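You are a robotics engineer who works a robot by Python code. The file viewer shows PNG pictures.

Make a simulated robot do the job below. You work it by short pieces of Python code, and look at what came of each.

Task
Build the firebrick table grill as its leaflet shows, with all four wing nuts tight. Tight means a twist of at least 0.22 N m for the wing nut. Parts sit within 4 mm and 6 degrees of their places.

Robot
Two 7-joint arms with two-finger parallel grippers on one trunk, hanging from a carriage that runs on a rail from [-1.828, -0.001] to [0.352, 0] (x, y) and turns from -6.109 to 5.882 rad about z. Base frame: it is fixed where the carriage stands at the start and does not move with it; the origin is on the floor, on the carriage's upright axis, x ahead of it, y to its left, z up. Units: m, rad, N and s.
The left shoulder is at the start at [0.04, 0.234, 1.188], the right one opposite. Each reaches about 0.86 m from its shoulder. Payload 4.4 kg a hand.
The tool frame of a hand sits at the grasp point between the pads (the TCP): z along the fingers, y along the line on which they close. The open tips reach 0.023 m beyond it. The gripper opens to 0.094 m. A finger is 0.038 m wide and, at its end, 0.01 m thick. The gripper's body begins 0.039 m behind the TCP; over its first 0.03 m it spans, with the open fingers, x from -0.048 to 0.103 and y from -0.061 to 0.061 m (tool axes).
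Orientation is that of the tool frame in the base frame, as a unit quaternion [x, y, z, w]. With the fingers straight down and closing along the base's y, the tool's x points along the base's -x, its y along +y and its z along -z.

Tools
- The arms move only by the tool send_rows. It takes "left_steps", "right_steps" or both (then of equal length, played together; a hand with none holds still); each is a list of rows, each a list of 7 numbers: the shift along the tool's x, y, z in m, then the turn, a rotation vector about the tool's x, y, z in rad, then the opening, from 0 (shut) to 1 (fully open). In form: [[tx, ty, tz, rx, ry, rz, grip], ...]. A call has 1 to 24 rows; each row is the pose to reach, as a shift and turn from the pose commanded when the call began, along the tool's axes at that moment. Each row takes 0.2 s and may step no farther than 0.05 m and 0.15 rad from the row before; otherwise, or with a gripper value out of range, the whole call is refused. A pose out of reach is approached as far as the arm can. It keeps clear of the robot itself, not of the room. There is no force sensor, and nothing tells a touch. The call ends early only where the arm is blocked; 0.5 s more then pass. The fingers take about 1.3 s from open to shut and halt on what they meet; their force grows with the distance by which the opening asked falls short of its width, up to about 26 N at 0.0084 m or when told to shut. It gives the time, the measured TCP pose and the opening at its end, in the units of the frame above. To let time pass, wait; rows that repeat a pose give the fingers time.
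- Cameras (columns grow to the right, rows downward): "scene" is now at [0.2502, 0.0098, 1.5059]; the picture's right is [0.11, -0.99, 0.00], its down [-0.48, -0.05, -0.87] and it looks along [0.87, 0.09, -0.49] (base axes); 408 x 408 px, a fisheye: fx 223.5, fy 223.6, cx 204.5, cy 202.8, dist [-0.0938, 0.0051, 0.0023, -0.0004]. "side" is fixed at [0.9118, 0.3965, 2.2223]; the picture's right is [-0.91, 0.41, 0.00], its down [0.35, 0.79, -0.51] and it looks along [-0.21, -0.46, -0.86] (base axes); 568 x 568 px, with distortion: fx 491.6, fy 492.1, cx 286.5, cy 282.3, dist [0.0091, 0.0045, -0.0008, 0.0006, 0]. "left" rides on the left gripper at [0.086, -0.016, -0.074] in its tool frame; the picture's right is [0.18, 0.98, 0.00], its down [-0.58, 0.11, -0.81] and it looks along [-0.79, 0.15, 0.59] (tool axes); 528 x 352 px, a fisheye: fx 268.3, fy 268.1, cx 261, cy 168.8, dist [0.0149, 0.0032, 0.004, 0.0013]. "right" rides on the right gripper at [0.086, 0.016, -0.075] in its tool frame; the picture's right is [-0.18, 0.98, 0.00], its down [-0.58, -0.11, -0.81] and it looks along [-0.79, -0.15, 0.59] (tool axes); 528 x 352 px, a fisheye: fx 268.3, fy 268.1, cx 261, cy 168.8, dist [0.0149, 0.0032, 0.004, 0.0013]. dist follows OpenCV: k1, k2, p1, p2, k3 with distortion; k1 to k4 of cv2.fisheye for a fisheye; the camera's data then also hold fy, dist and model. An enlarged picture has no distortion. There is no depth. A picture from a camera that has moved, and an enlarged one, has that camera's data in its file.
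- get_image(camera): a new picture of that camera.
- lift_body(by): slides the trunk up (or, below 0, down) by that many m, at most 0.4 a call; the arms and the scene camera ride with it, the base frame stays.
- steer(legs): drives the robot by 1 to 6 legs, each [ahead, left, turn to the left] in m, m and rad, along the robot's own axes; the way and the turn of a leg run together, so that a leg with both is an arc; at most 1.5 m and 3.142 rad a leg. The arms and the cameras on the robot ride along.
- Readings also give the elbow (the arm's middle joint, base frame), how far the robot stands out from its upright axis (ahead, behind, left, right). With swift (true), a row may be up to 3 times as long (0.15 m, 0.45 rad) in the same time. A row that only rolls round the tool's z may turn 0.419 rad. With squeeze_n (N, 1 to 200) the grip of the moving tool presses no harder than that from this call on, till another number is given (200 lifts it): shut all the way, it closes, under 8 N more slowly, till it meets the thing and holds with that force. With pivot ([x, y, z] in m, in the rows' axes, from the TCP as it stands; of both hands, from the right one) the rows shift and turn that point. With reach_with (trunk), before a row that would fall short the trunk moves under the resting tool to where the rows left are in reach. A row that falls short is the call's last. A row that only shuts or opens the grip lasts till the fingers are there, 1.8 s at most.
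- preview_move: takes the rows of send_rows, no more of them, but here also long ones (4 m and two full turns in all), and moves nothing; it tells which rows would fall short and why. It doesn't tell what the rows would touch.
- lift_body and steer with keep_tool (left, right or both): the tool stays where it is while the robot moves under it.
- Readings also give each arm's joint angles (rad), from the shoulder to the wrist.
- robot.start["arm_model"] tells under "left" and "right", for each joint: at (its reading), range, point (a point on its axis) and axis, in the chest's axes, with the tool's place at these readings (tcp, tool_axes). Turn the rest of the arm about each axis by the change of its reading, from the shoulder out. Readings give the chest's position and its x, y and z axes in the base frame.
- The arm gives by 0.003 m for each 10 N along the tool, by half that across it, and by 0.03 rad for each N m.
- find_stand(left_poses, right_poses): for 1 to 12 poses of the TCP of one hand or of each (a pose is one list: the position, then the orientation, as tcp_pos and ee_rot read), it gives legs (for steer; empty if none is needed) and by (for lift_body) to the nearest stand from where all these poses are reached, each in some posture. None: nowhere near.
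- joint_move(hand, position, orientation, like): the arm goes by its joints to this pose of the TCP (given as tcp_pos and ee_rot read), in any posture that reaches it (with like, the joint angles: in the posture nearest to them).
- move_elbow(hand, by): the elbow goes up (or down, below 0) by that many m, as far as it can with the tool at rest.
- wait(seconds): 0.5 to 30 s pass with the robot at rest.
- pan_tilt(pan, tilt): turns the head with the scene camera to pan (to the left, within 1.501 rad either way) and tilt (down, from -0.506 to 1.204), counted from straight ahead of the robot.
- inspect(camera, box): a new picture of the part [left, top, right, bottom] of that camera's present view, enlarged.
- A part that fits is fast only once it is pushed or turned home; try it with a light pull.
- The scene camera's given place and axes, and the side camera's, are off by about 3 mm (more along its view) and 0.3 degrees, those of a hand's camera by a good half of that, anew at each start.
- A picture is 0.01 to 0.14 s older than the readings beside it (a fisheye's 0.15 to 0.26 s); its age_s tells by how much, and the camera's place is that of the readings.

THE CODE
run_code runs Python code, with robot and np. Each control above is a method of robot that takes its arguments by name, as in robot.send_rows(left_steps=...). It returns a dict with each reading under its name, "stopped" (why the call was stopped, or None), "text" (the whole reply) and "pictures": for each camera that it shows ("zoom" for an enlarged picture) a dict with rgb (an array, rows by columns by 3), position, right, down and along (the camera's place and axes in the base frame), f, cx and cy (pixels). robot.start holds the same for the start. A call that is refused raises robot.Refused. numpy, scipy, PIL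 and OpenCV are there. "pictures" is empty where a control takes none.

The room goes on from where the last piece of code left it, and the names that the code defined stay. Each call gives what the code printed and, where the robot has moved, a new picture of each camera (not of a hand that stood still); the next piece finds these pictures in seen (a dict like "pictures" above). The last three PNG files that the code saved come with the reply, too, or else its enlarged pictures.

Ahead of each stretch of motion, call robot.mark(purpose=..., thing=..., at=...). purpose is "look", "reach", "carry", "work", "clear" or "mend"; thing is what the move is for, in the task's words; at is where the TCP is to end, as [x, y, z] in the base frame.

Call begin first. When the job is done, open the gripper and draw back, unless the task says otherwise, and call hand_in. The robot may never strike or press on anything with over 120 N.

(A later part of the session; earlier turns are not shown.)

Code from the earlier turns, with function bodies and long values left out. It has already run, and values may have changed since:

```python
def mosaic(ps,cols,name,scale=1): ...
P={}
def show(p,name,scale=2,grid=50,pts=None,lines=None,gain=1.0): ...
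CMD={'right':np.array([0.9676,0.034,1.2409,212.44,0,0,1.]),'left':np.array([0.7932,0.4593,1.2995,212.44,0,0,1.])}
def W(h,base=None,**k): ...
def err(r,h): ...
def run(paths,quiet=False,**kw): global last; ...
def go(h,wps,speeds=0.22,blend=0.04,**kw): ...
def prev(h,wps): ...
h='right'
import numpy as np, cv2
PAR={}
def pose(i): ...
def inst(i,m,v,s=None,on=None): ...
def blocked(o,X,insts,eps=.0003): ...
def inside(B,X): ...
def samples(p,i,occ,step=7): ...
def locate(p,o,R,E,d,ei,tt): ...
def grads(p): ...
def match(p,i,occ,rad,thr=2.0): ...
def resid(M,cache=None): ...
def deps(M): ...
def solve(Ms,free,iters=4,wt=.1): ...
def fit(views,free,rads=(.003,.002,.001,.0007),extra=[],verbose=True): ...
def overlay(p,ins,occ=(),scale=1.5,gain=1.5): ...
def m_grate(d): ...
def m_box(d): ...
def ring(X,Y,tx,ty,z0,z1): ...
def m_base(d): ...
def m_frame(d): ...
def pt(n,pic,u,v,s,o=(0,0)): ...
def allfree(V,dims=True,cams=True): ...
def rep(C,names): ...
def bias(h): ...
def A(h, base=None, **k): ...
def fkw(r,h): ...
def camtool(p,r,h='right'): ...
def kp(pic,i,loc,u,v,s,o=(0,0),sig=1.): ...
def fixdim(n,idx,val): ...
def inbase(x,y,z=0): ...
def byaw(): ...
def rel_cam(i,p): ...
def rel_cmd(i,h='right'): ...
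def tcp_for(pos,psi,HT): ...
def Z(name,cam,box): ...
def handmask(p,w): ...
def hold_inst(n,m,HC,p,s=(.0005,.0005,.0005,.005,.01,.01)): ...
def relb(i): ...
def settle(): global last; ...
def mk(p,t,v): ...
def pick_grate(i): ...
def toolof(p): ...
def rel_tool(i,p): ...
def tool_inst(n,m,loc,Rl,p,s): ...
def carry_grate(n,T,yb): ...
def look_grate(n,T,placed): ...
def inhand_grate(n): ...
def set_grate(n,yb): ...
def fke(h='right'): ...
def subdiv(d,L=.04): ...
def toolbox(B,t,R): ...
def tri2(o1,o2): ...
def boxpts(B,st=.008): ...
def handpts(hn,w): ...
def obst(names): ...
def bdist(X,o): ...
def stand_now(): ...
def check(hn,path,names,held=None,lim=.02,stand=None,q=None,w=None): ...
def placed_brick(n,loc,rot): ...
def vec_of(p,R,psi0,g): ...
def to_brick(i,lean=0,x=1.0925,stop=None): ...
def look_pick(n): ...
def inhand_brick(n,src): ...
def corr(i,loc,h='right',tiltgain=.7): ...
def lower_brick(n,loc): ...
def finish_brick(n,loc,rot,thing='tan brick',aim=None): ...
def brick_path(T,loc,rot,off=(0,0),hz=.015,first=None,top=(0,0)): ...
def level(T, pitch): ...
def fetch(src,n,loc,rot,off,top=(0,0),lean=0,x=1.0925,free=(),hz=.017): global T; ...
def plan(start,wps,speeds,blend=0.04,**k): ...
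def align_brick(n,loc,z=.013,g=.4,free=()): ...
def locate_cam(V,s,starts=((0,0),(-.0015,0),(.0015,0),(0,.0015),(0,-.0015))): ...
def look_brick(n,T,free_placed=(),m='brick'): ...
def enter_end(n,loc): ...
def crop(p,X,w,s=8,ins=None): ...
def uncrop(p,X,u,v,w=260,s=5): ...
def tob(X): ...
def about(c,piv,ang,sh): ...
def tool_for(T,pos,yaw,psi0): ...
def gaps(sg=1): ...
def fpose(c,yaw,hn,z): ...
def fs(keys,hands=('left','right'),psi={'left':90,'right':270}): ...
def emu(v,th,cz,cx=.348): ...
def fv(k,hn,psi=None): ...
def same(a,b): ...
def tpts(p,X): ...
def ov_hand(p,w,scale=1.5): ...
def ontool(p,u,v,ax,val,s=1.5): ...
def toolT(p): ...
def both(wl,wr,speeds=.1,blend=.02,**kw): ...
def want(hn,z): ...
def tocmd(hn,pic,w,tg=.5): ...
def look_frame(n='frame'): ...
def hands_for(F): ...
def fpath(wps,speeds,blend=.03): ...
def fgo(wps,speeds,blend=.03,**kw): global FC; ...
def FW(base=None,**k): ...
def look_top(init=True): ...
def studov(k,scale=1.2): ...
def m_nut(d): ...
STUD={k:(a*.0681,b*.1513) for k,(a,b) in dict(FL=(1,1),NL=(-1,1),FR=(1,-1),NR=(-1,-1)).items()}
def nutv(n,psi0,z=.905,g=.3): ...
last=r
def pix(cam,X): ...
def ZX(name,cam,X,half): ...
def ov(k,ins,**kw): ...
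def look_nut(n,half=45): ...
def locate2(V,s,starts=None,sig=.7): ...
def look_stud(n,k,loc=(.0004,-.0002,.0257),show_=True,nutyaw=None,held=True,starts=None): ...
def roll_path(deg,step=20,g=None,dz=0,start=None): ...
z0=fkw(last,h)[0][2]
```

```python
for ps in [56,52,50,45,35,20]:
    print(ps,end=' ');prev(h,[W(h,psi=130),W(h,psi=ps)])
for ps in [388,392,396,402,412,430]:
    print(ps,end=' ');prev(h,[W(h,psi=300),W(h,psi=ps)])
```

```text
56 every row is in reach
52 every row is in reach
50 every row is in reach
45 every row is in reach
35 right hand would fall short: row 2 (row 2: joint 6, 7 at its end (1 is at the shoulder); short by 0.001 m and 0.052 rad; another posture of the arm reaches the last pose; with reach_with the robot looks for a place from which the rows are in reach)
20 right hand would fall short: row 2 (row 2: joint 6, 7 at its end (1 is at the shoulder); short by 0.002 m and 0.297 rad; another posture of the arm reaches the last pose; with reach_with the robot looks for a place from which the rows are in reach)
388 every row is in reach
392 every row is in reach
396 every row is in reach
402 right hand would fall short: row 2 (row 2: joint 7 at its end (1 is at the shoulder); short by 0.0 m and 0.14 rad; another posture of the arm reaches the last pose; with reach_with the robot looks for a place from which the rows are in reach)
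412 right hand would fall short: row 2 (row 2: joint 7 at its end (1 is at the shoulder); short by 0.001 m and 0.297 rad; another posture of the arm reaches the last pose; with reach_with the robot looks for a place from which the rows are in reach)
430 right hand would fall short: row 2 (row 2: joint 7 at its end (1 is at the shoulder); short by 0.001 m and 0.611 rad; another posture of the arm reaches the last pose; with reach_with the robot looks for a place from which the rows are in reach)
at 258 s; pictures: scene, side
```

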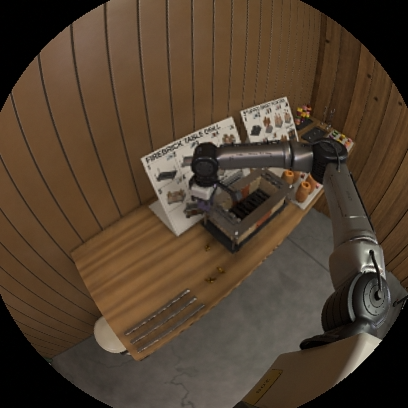

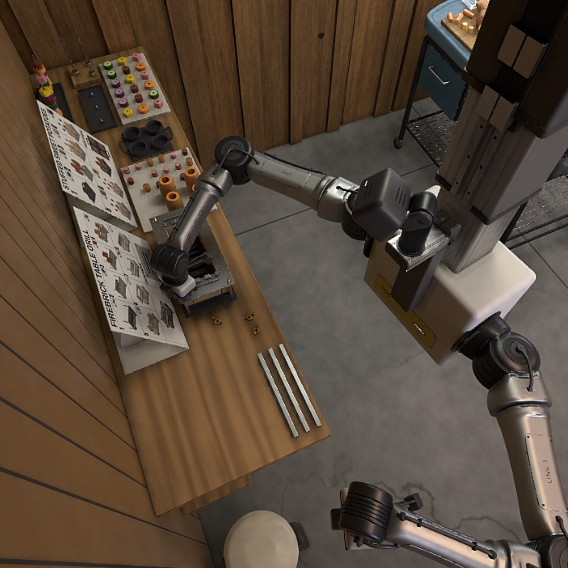

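```python
def roll_path(deg,start=None,dz=0,step=23.5,g=None):
    c=(CMD[h] if start is None else start).copy();s=np.sign(deg);a=abs(deg)
    if a<=20: d=[a/2,a/2] if a>8 else [a]
    else:
        e=min(12,a-8);n=int(np.ceil((a-8-e)/step));d=[8]+([(a-8-e)/n]*n if n else [])+[e]
    return np.array([W(h,c,dpsi=-s*x,dz=dz,**({} if g is None else {'g':g})) for x in np.cumsum(d)])
GO=.046/.094;GF=.0095/.094
a=roll_path(150);b=W(h,a[-1],dz=.003);c=W(h,b,g=GO);d=W(h,c,z=1.0354,dx=-.0003)
run({h:np.vstack([a,b,c,d])})
run({h:roll_path(-335)});settle();print(fke())
TURN={'FL':330}
inst('nB','nut',[*inbase(*STUD['FL'],.0955),np.radians(55),0,0],[.001,.001,.002,.1,.005,.005])
look_stud('nB','FL',held=False,starts=[(a,b,0) for a in(-.001,.001) for b in (-.002,0)])
```

```text
t=260.8 n=11 right cmd [ 0.9046 -0.3395  1.0354 55.      0.05   -0.0691  0.4894] err mm [-0.5 -0.5  1.4] deg [-0.05  0.07 -0.13] w 0.0459 q [1.583, 1.197, -1.758, 1.759, 1.539, -1.396, 2.915] el [0.6446, -0.5308, 1.2538] chest 1.2594
t=264.3 n=16 right cmd [  0.9046  -0.3395   1.0354 390.       0.05    -0.0691   0.4894] err mm [-1.   0.3  1.1] deg [-0.08  0.18  0.38] w 0.0459 q [1.609, 1.192, -1.792, 1.754, 1.552, -1.388, -2.941] el [0.6456, -0.5299, 1.2577] chest 1.26
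[-1.2  1.8  1.6]
[(819, [0.4, -2.0, 0.1]), (755, [0.8, -1.2, -1.1]), (616, [0.2, -1.0, 0.2])]
s1:nB 176/251 0.5;
true-cmd [-0.7  0.1 -1.7] tilt [-0.29  0.16] fk [-1.2  1.8  1.6] nut in tool [ 1.2  0.7 34.7] stud in tool [ 1.4  1.  22.3]
nut-stud [ -0.3   0.  -12.4] tilt [ 0.1 -0.1] yaw-hand 24.8
at 265 s; pictures: scene, right, side, a.png
```

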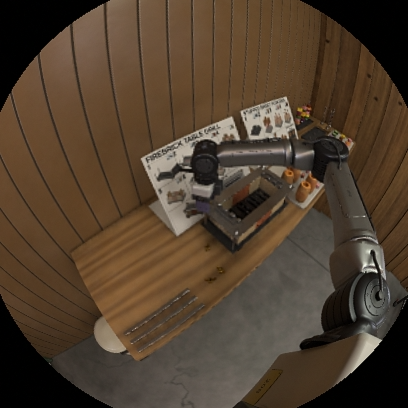

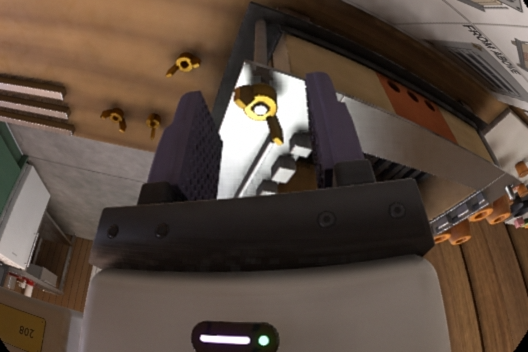

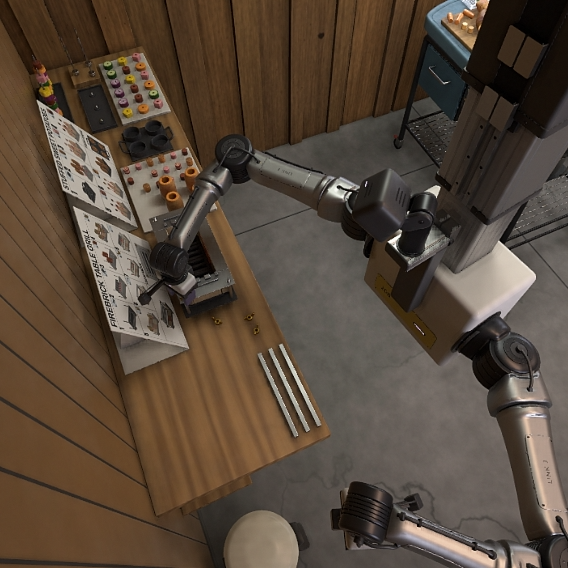

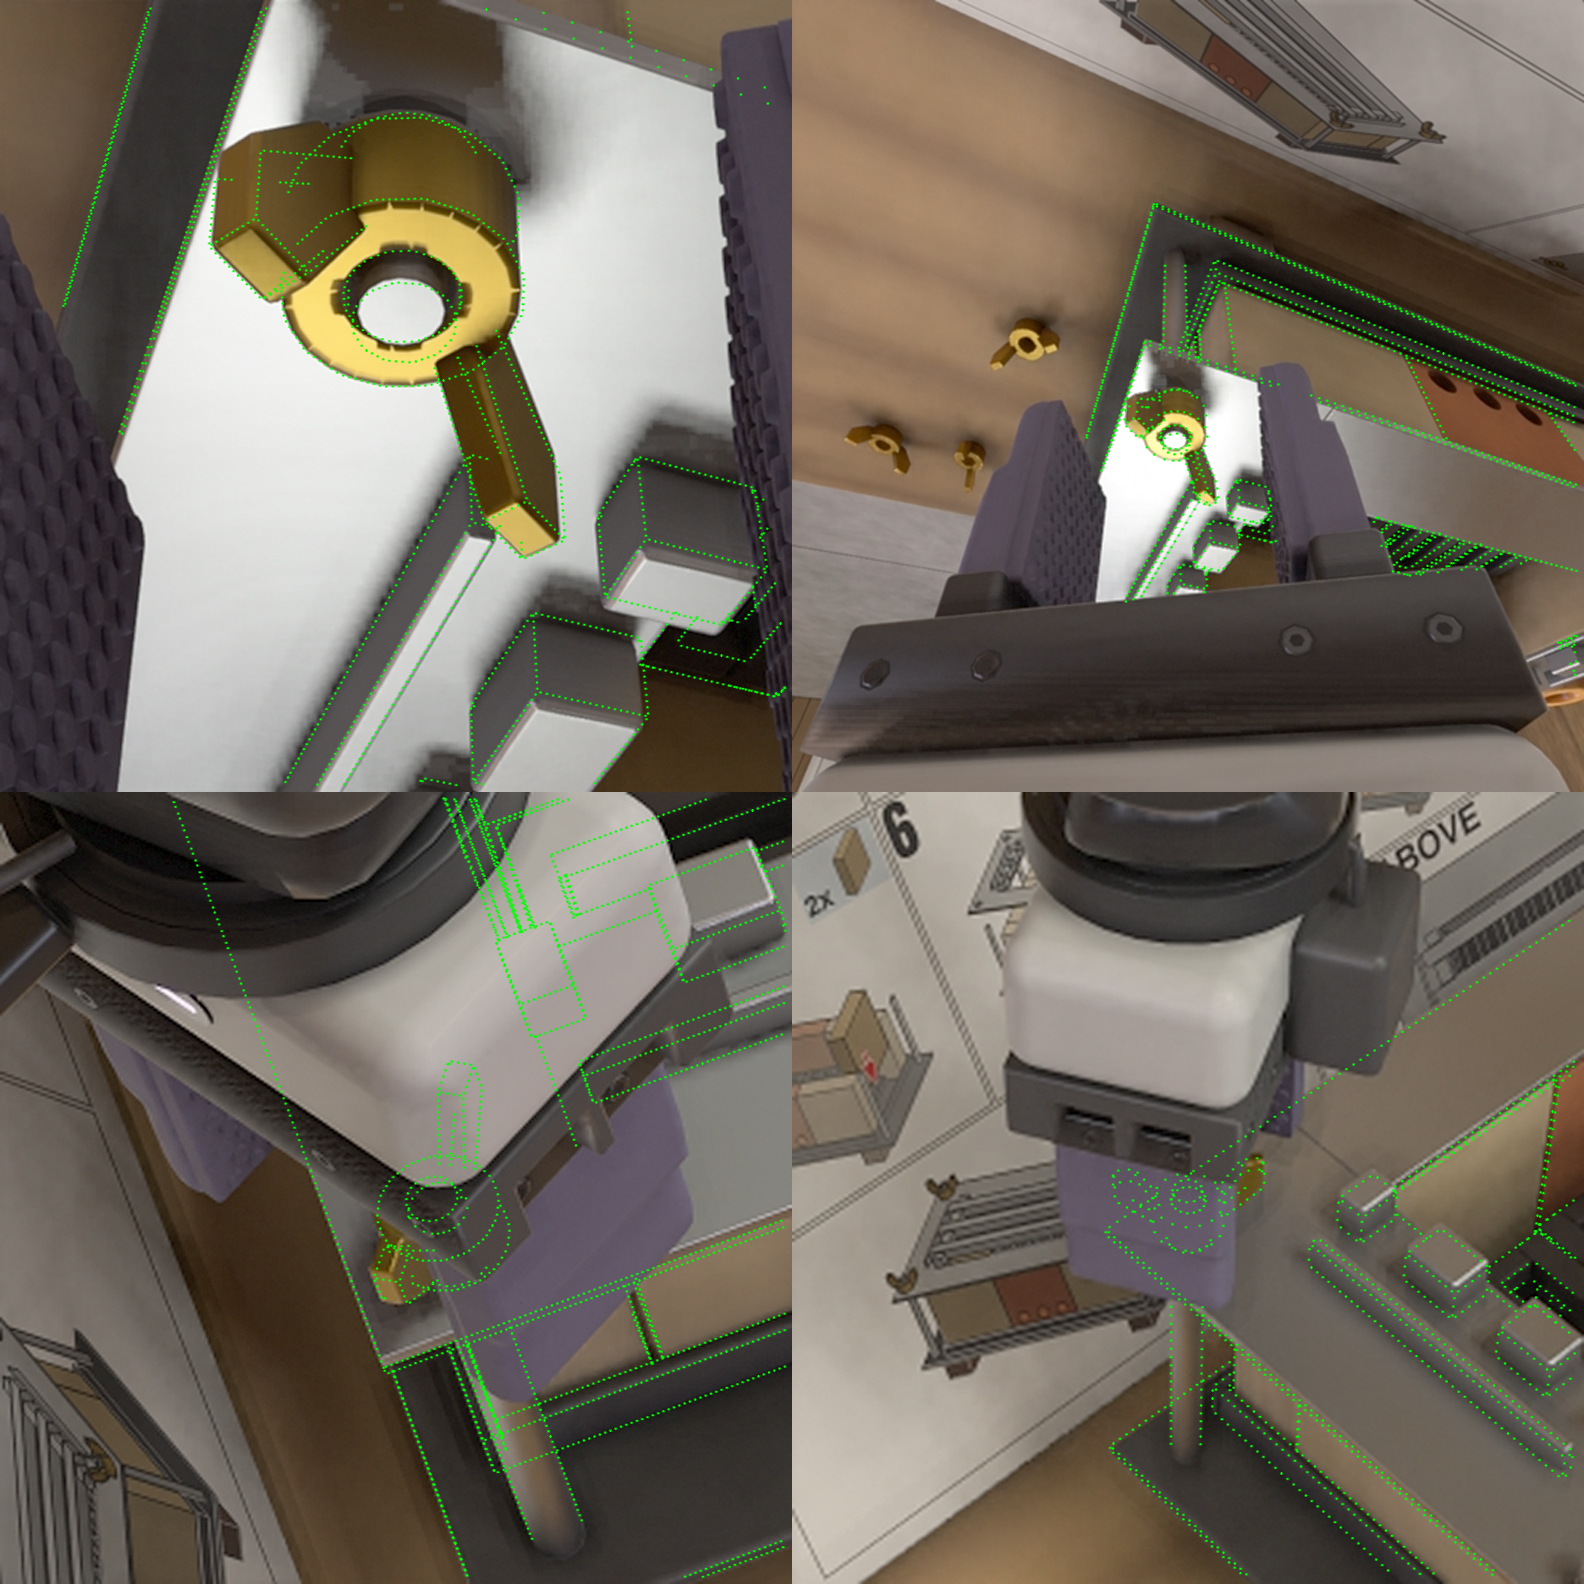

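```python
a=W(h,dx=.0005,dy=-.0004);b=W(h,a,g=GF)
run({h:np.vstack([a,b,roll_path(335,b)])},squeeze_n=12)
Z('s1','right',[205,70,315,180]);ZX('s6','scene',inbase(*STUD['FL'],.1),20)
mosaic([show(P['s1'],None,1.5,gain=1.5),show(P['s6'],None,792/408,gain=1.5)],2,'a.png');print(fke())
```

```text
t=270.8 n=18 right cmd [ 0.9051 -0.3399  1.0354 55.      0.05   -0.0691  0.1011] err mm [-2.  -0.2 -0.4] deg [-0.2   0.12 -0.08] w 0.0098 q [1.6, 1.196, -1.778, 1.756, 1.548, -1.395, 2.911] el [0.6439, -0.5302, 1.2553] chest 1.2563
[-1.2 -1.  -1.2]
at 271 s; pictures: scene, right, side, a.png
```

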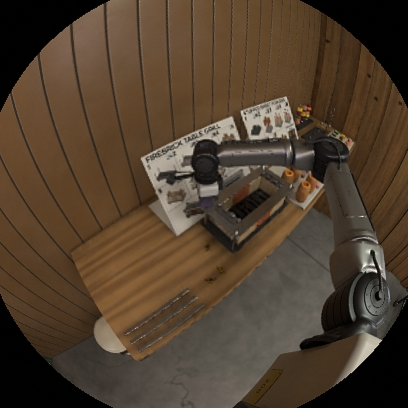

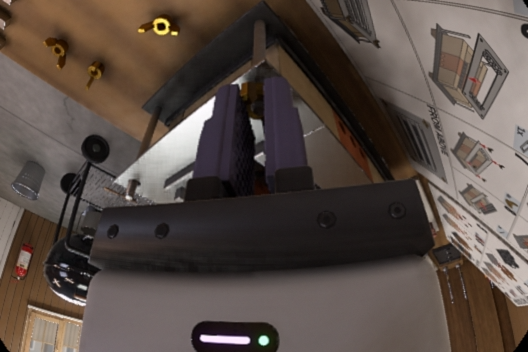

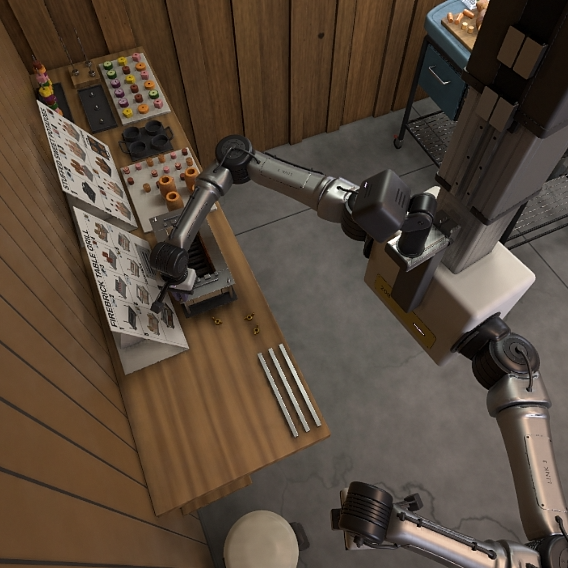

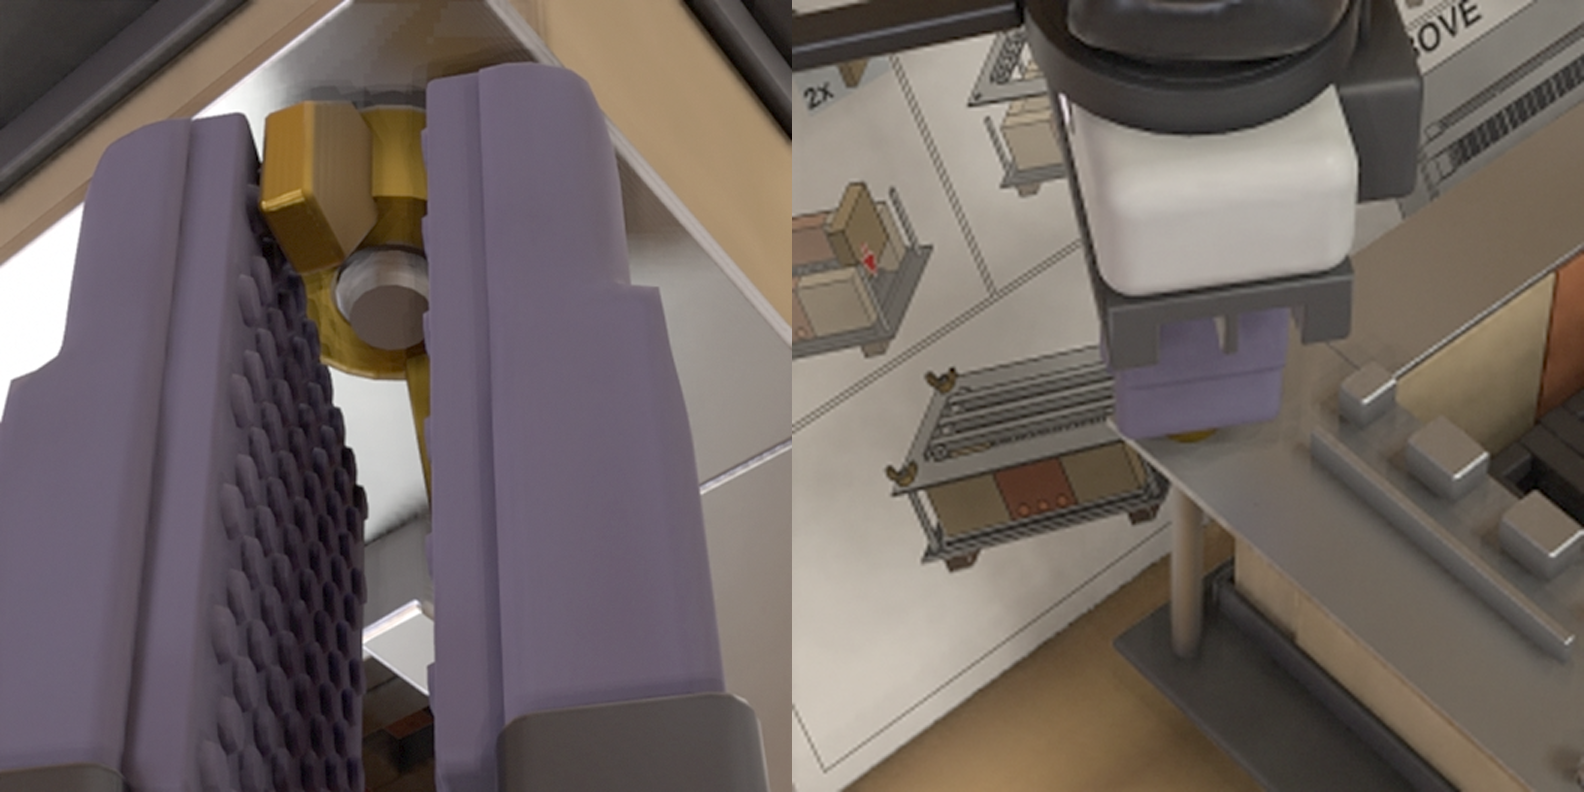

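```python
def back(deg=335,dz=-.00125,quiet=True,**k):
    a=W(h,g=GO);run({h:np.vstack([a,roll_path(-deg,W(h,a,**k),dz=dz)])},quiet=quiet)
def stroke(deg=335,quiet=False):
    b=W(h,g=GF);return run({h:np.vstack([b,roll_path(deg,b)])},quiet=quiet)
back();stroke();back();settle()
inst('nB','nut',[*inbase(*STUD['FL'],.0918),np.radians(64),0,0],[.001,.001,.002,.1,.005,.005])
look_stud('nB','FL',held=False,starts=[(a,b,0) for a in(-.001,.001) for b in (-.002,0)])
```

```text
t=281.4 n=17 right cmd [ 0.9051 -0.3399  1.0342 55.      0.05   -0.0691  0.1011] err mm [-1.  -1.5  0.1] deg [-0.05  0.07  0.03] w 0.0091 q [1.578, 1.199, -1.758, 1.754, 1.539, -1.393, 2.908] el [0.6414, -0.5293, 1.2517] chest 1.2582
[(760, [1.0, -2.1, 0.4]), (536, [0.5, -0.6, 0.5]), (495, [-1.3, -2.6, 1.3])]
s1:nB 177/259 0.6;
true-cmd [ 0.  -0.5 -1.3] tilt [-0.14 -0.06] fk [-0.9 -0.7  0.5] nut in tool [ 0.3 -0.6 35.5] stud in tool [ 0.7 -0.5 20.2]
nut-stud [ -0.4  -0.2 -15.3] tilt [ 0.1 -0.1] yaw-hand 33.9
at 286 s; pictures: scene, right, side, a.png
```

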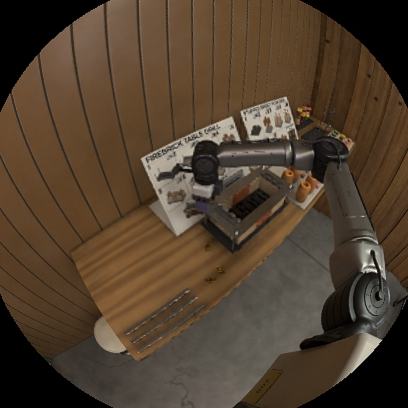

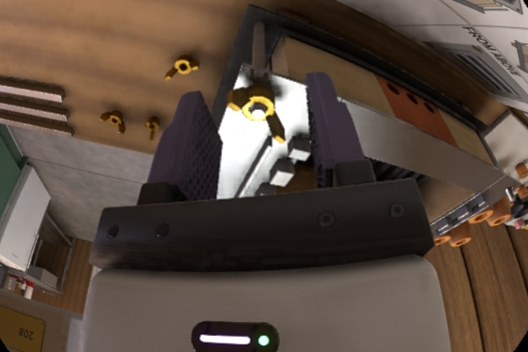

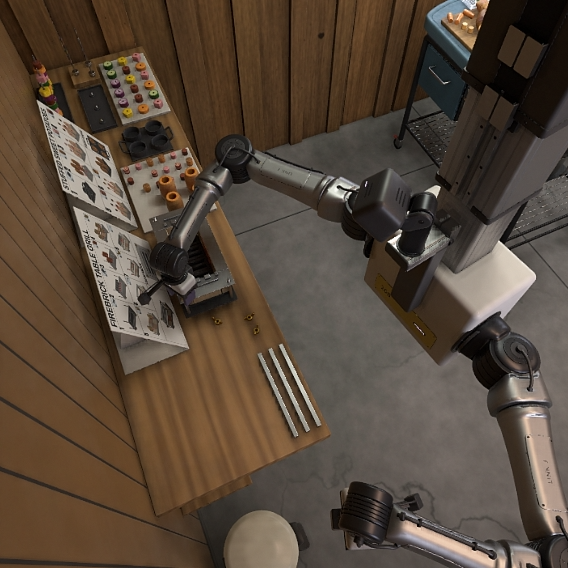

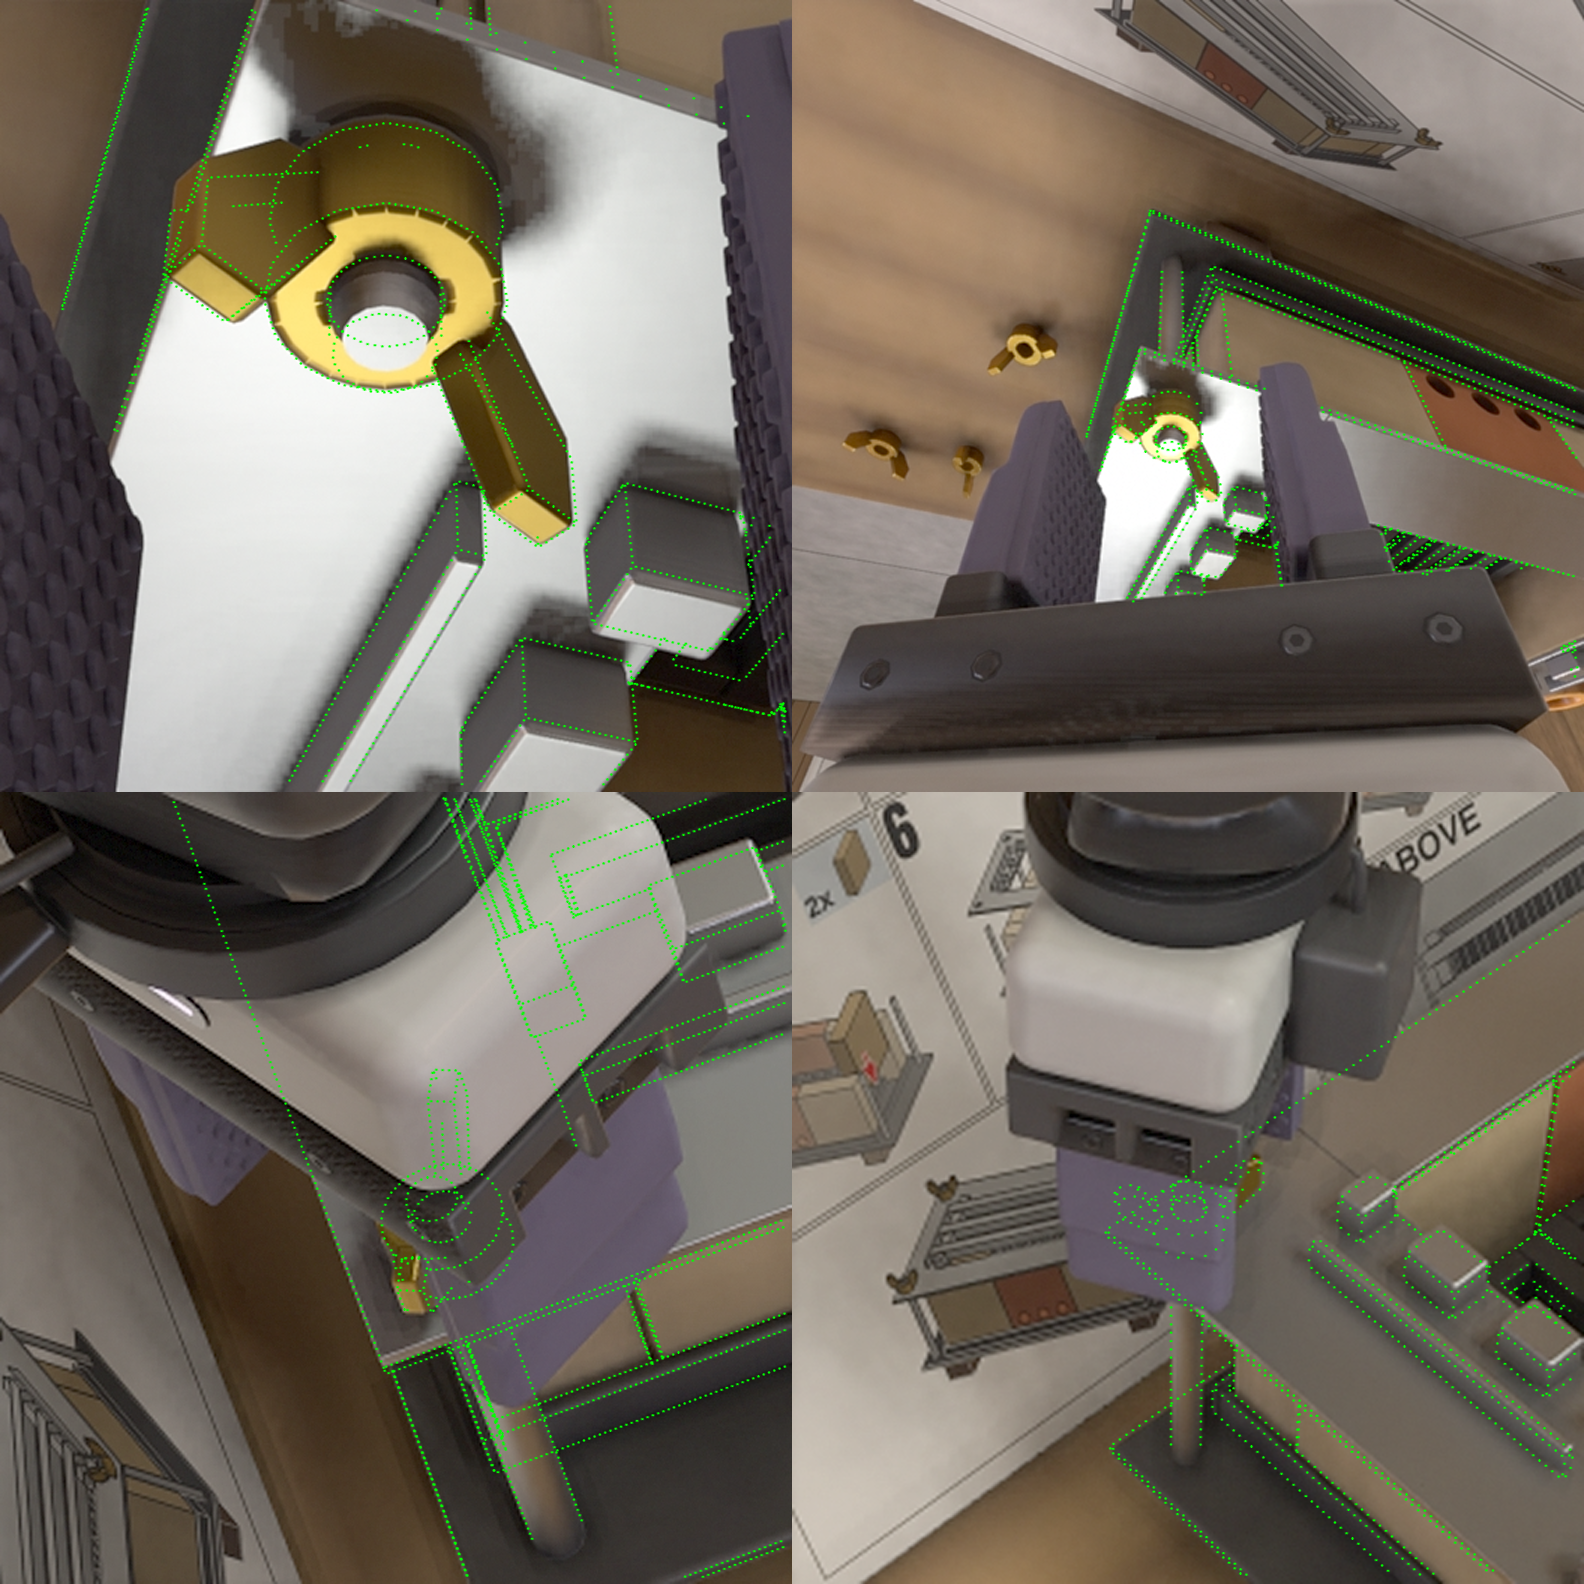

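```python
r=stroke();print(fke())
Z('s1','right',[205,70,315,180]);mosaic([show(P['s1'],None,1.5,gain=1.5)],1,'a.png')
```

```text
t=292.4 n=17 right cmd [ 0.9051 -0.3399  1.0329 55.      0.05   -0.0691  0.1011] err mm [-1.4 -0.9 -1.5] deg [-0.    0.22 -0.08] w 0.0101 q [1.583, 1.199, -1.759, 1.754, 1.543, -1.395, 2.908] el [0.6438, -0.5301, 1.254] chest 1.2555
[-1.5 -1.7 -0.8]
at 292 s; pictures: scene, right, side, a.png
```

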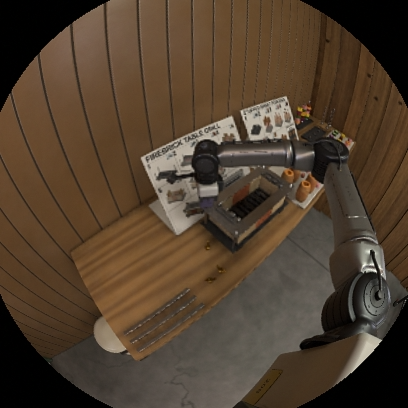

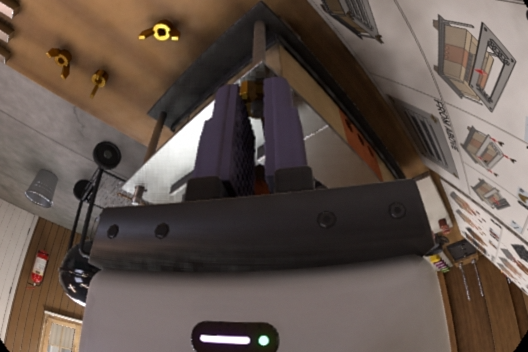

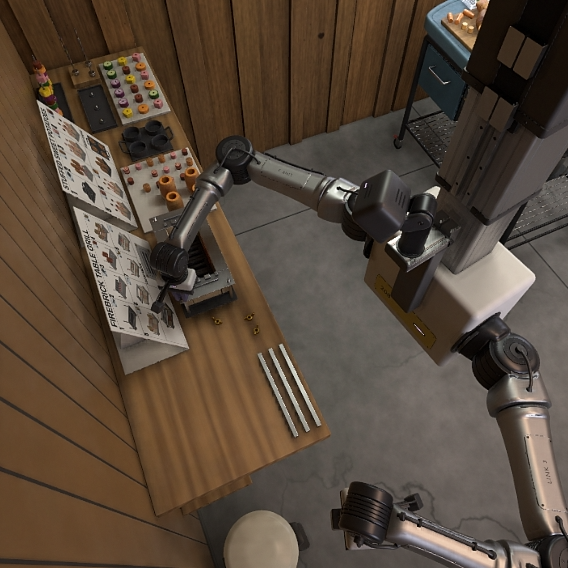

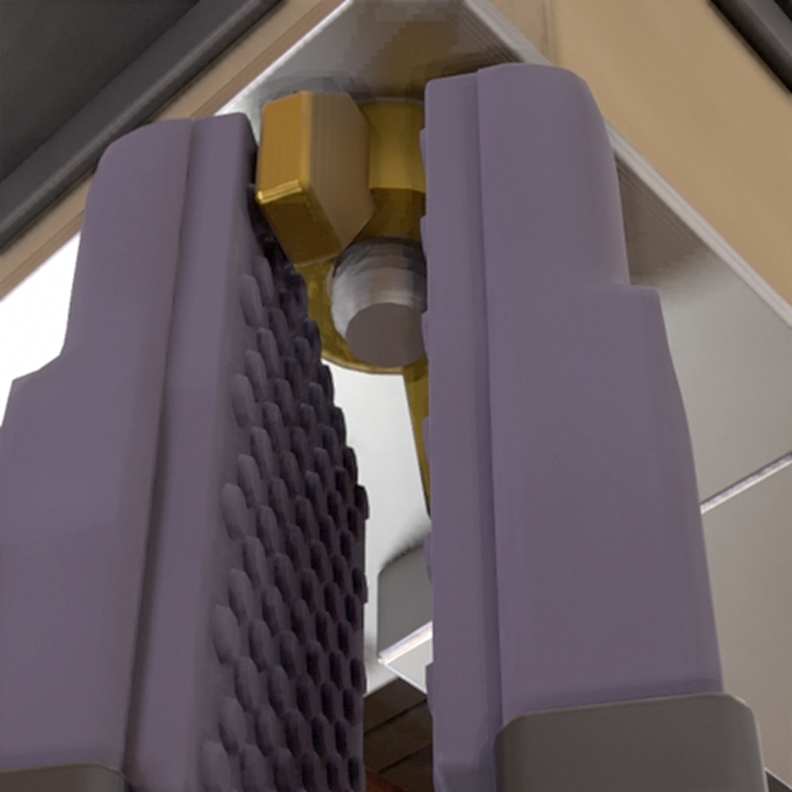

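```python
back(dz=-.0027)
def finish(first=45,step=40,lim=.0125):
    b=W(h,g=GF);r=run({h:np.vstack([b,roll_path(first,b)])},quiet=True);print(round(CMD[h][3]),r['right_width'],r['right_joint angles'][6],np.round(err(r,h)[1][2],2))
    while r['right_width']<lim and r['right_joint angles'][6]<2.85:
        d=min(step,np.degrees(2.92-r['right_joint angles'][6]))
        r=run({h:roll_path(d)},quiet=True);print(round(CMD[h][3]),r['right_width'],r['right_joint angles'][6],np.round(err(r,h)[1][2],2))
    return r
finish();settle();print(last['right_width'],fke())
Z('s1','right',[205,70,315,180]);ZX('s6','scene',inbase(*STUD['FL'],.1),20)
mosaic([show(P['s1'],None,1.5,gain=1.5),show(P['s6'],None,792/408,gain=1.5)],2,'a.png')
```

```text
345 0.0105 -2.154 -0.06
305 0.0111 -1.459 0.23
265 0.0116 -0.761 0.38
225 0.0126 -0.066 0.43
0.0122 [-0.1  0.2 -0.6]
at 304 s; pictures: scene, right, side, a.png
```

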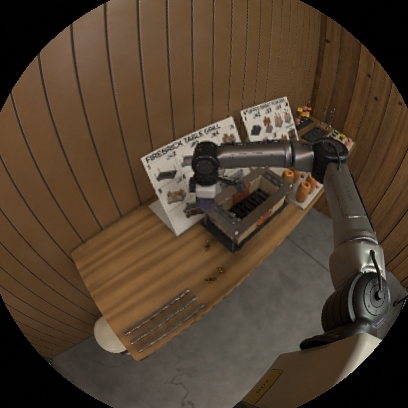

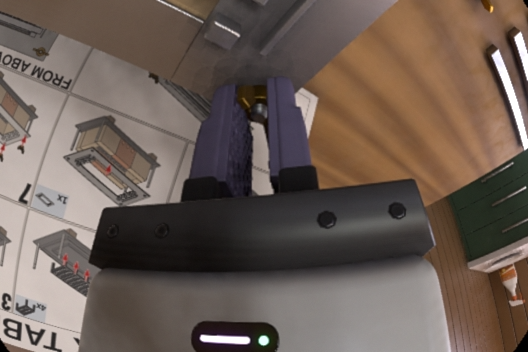

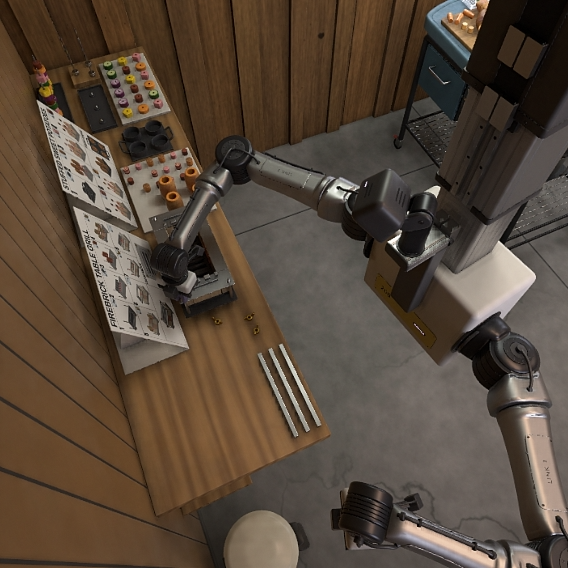

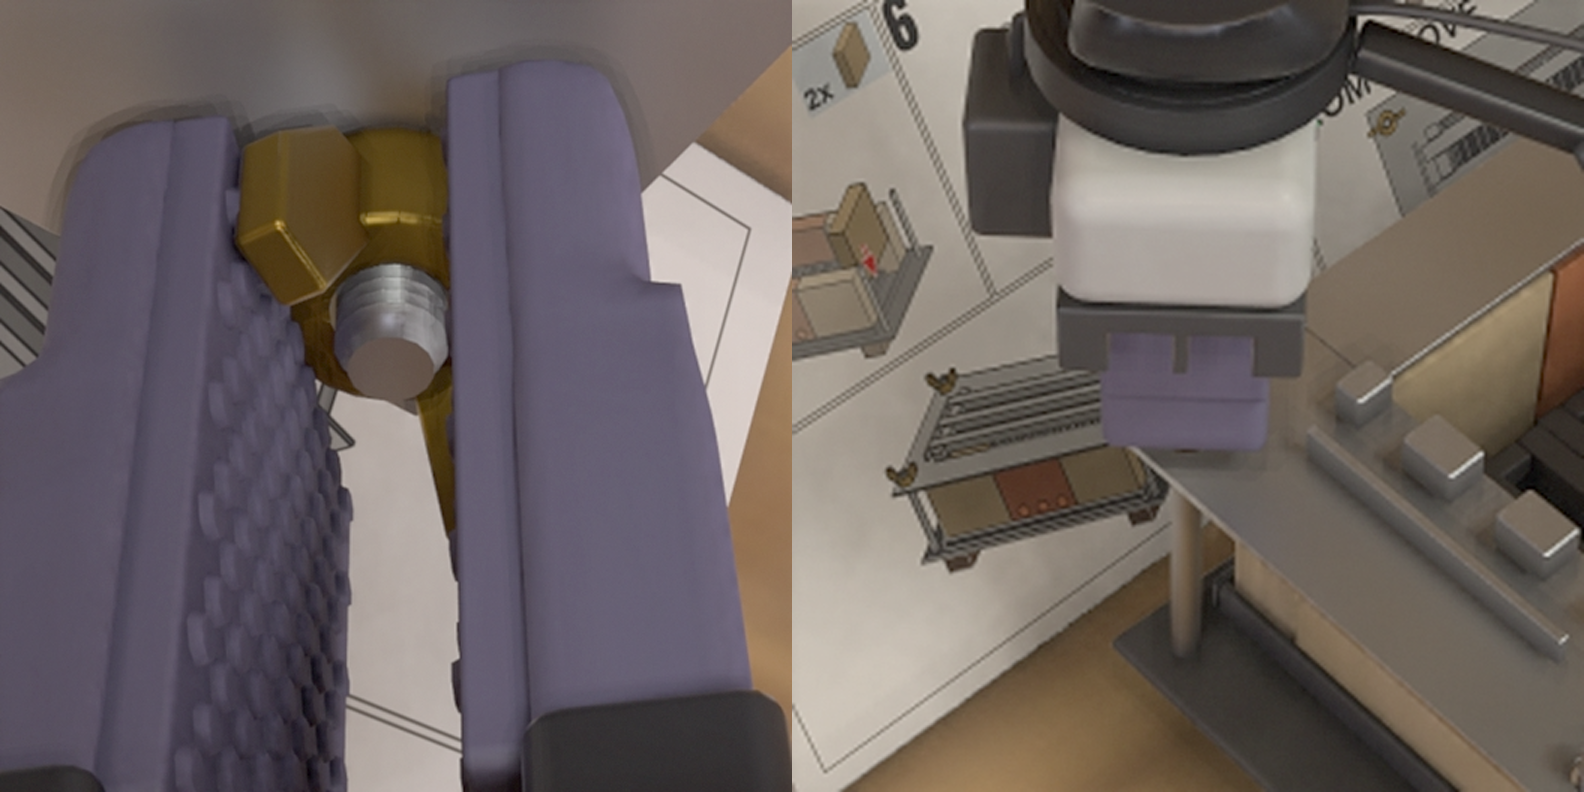

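```python
for d in (40,30):
    r=run({h:roll_path(d)},quiet=True);print(round(CMD[h][3]),r['right_width'],r['right_joint angles'][6],np.round(err(r,h)[1][2],2))
    if r['right_width']>.015: break
settle();print(last['right_width'],fke())
Z('s1','right',[205,70,315,180]);ZX('s6','scene',inbase(*STUD['FL'],.1),20)
mosaic([show(P['s1'],None,1.5,gain=1.5),show(P['s6'],None,792/408,gain=1.5)],2,'a.png')
```

```text
185 0.0137 0.635 0.5
155 0.0285 1.157 0.29
0.0285 [-1.   0.2 -0.6]
at 306 s; pictures: scene, right, side, a.png
```

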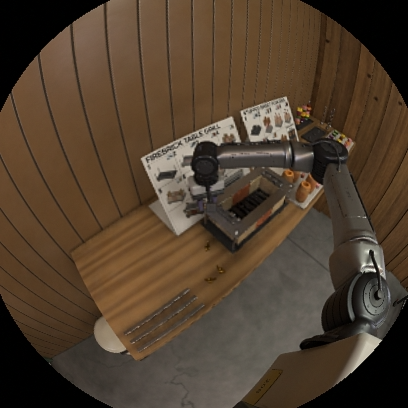

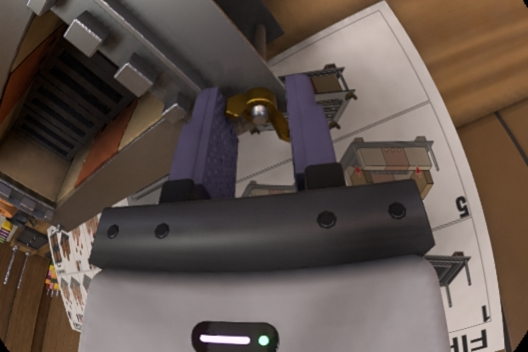

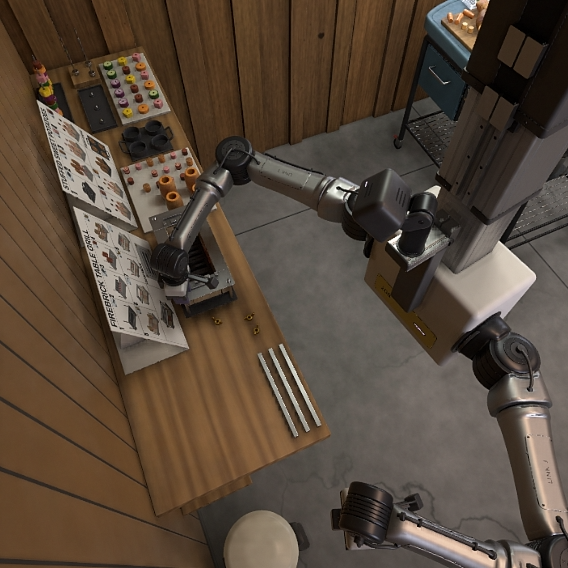

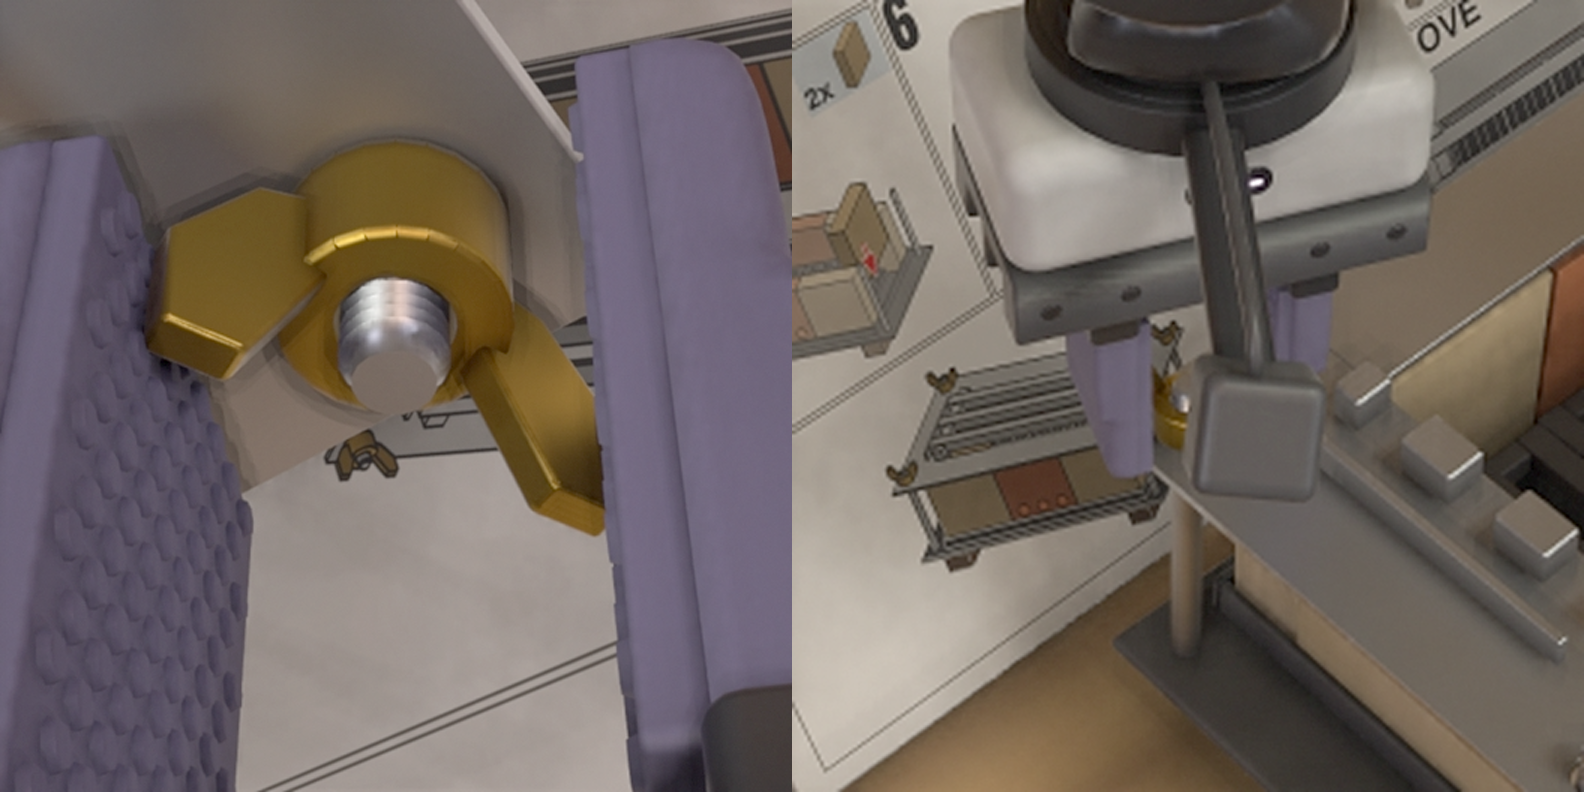

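```python
def rp(r): print(round(CMD[h][3]),r['right_width'],r['right_joint angles'][6],np.round(err(r,h)[1][2],2))
a=roll_path(-28);r=run({h:np.vstack([a,roll_path(35,a[-1])])},quiet=True,squeeze_n=17);rp(r)
for i in range(3):
    if r['right_width']>.0148: break
    r=run({h:roll_path(22)},quiet=True);rp(r)
settle();rp(last);print(fke())
Z('s1','right',[205,70,315,180]);ZX('s6','side',inbase(0,0,.09),60)
mosaic([show(P['s1'],None,1.5,gain=1.5),ov('s6',['base','FR'])],2,'a.png')
```

```text
148 0.0306 1.276 0.57
148 0.0306 1.276 0.57
[-0.3  0.6  0.5]
at 309 s; pictures: scene, right, side, a.png
```

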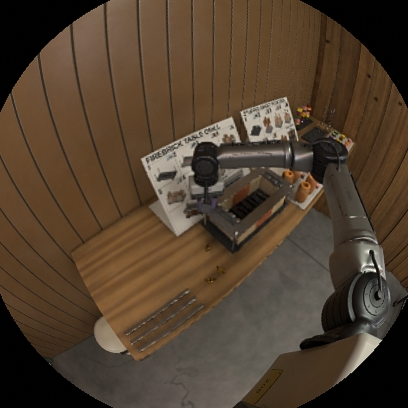

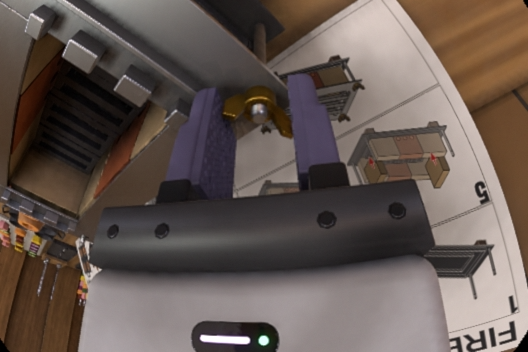

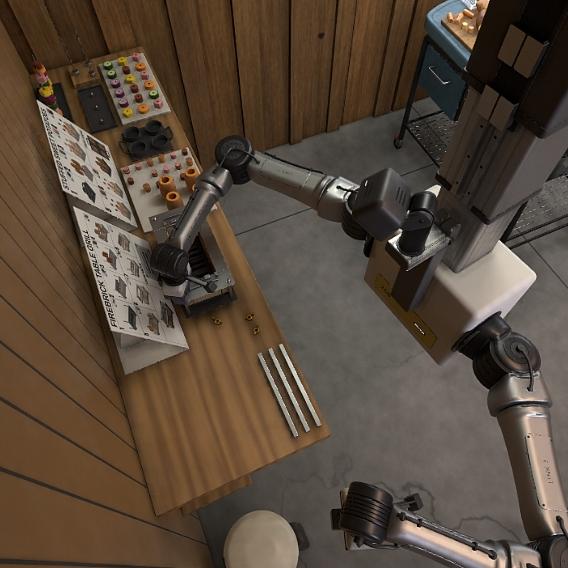

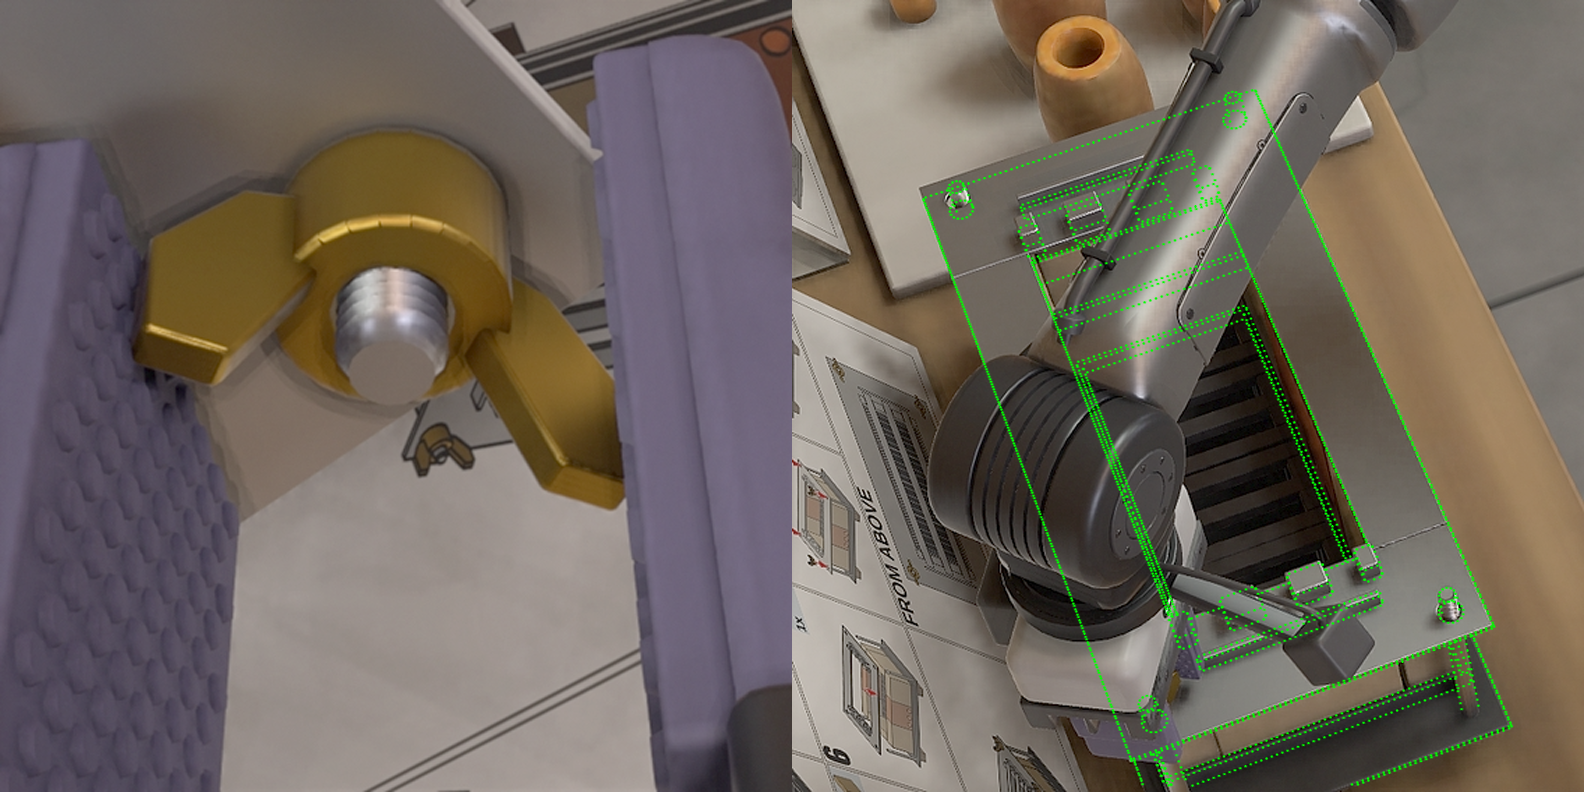

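```python
ZX('t1','side',inbase(0.02,-.14,.09),26);ZX('t2','scene',inbase(-.03,-.13,.09),26);ZX('t3','scene',inbase(-.05,0.05,.08),36);ZX('t4','side',inbase(-.02,.14,.08),28)
FR0=PAR['p_FR'].copy()
mosaic([ov(j,['base','FR']) for j in ['t1','t2','t3','t4']],2,'a.png')
mosaic([show(P[j],None,792/P[j]['rgb'].shape[0],gain=1.6) for j in ['t1','t2','t3','t4']],2,'b.png')
```

```text
at 309 s; pictures: a.png, b.png
```

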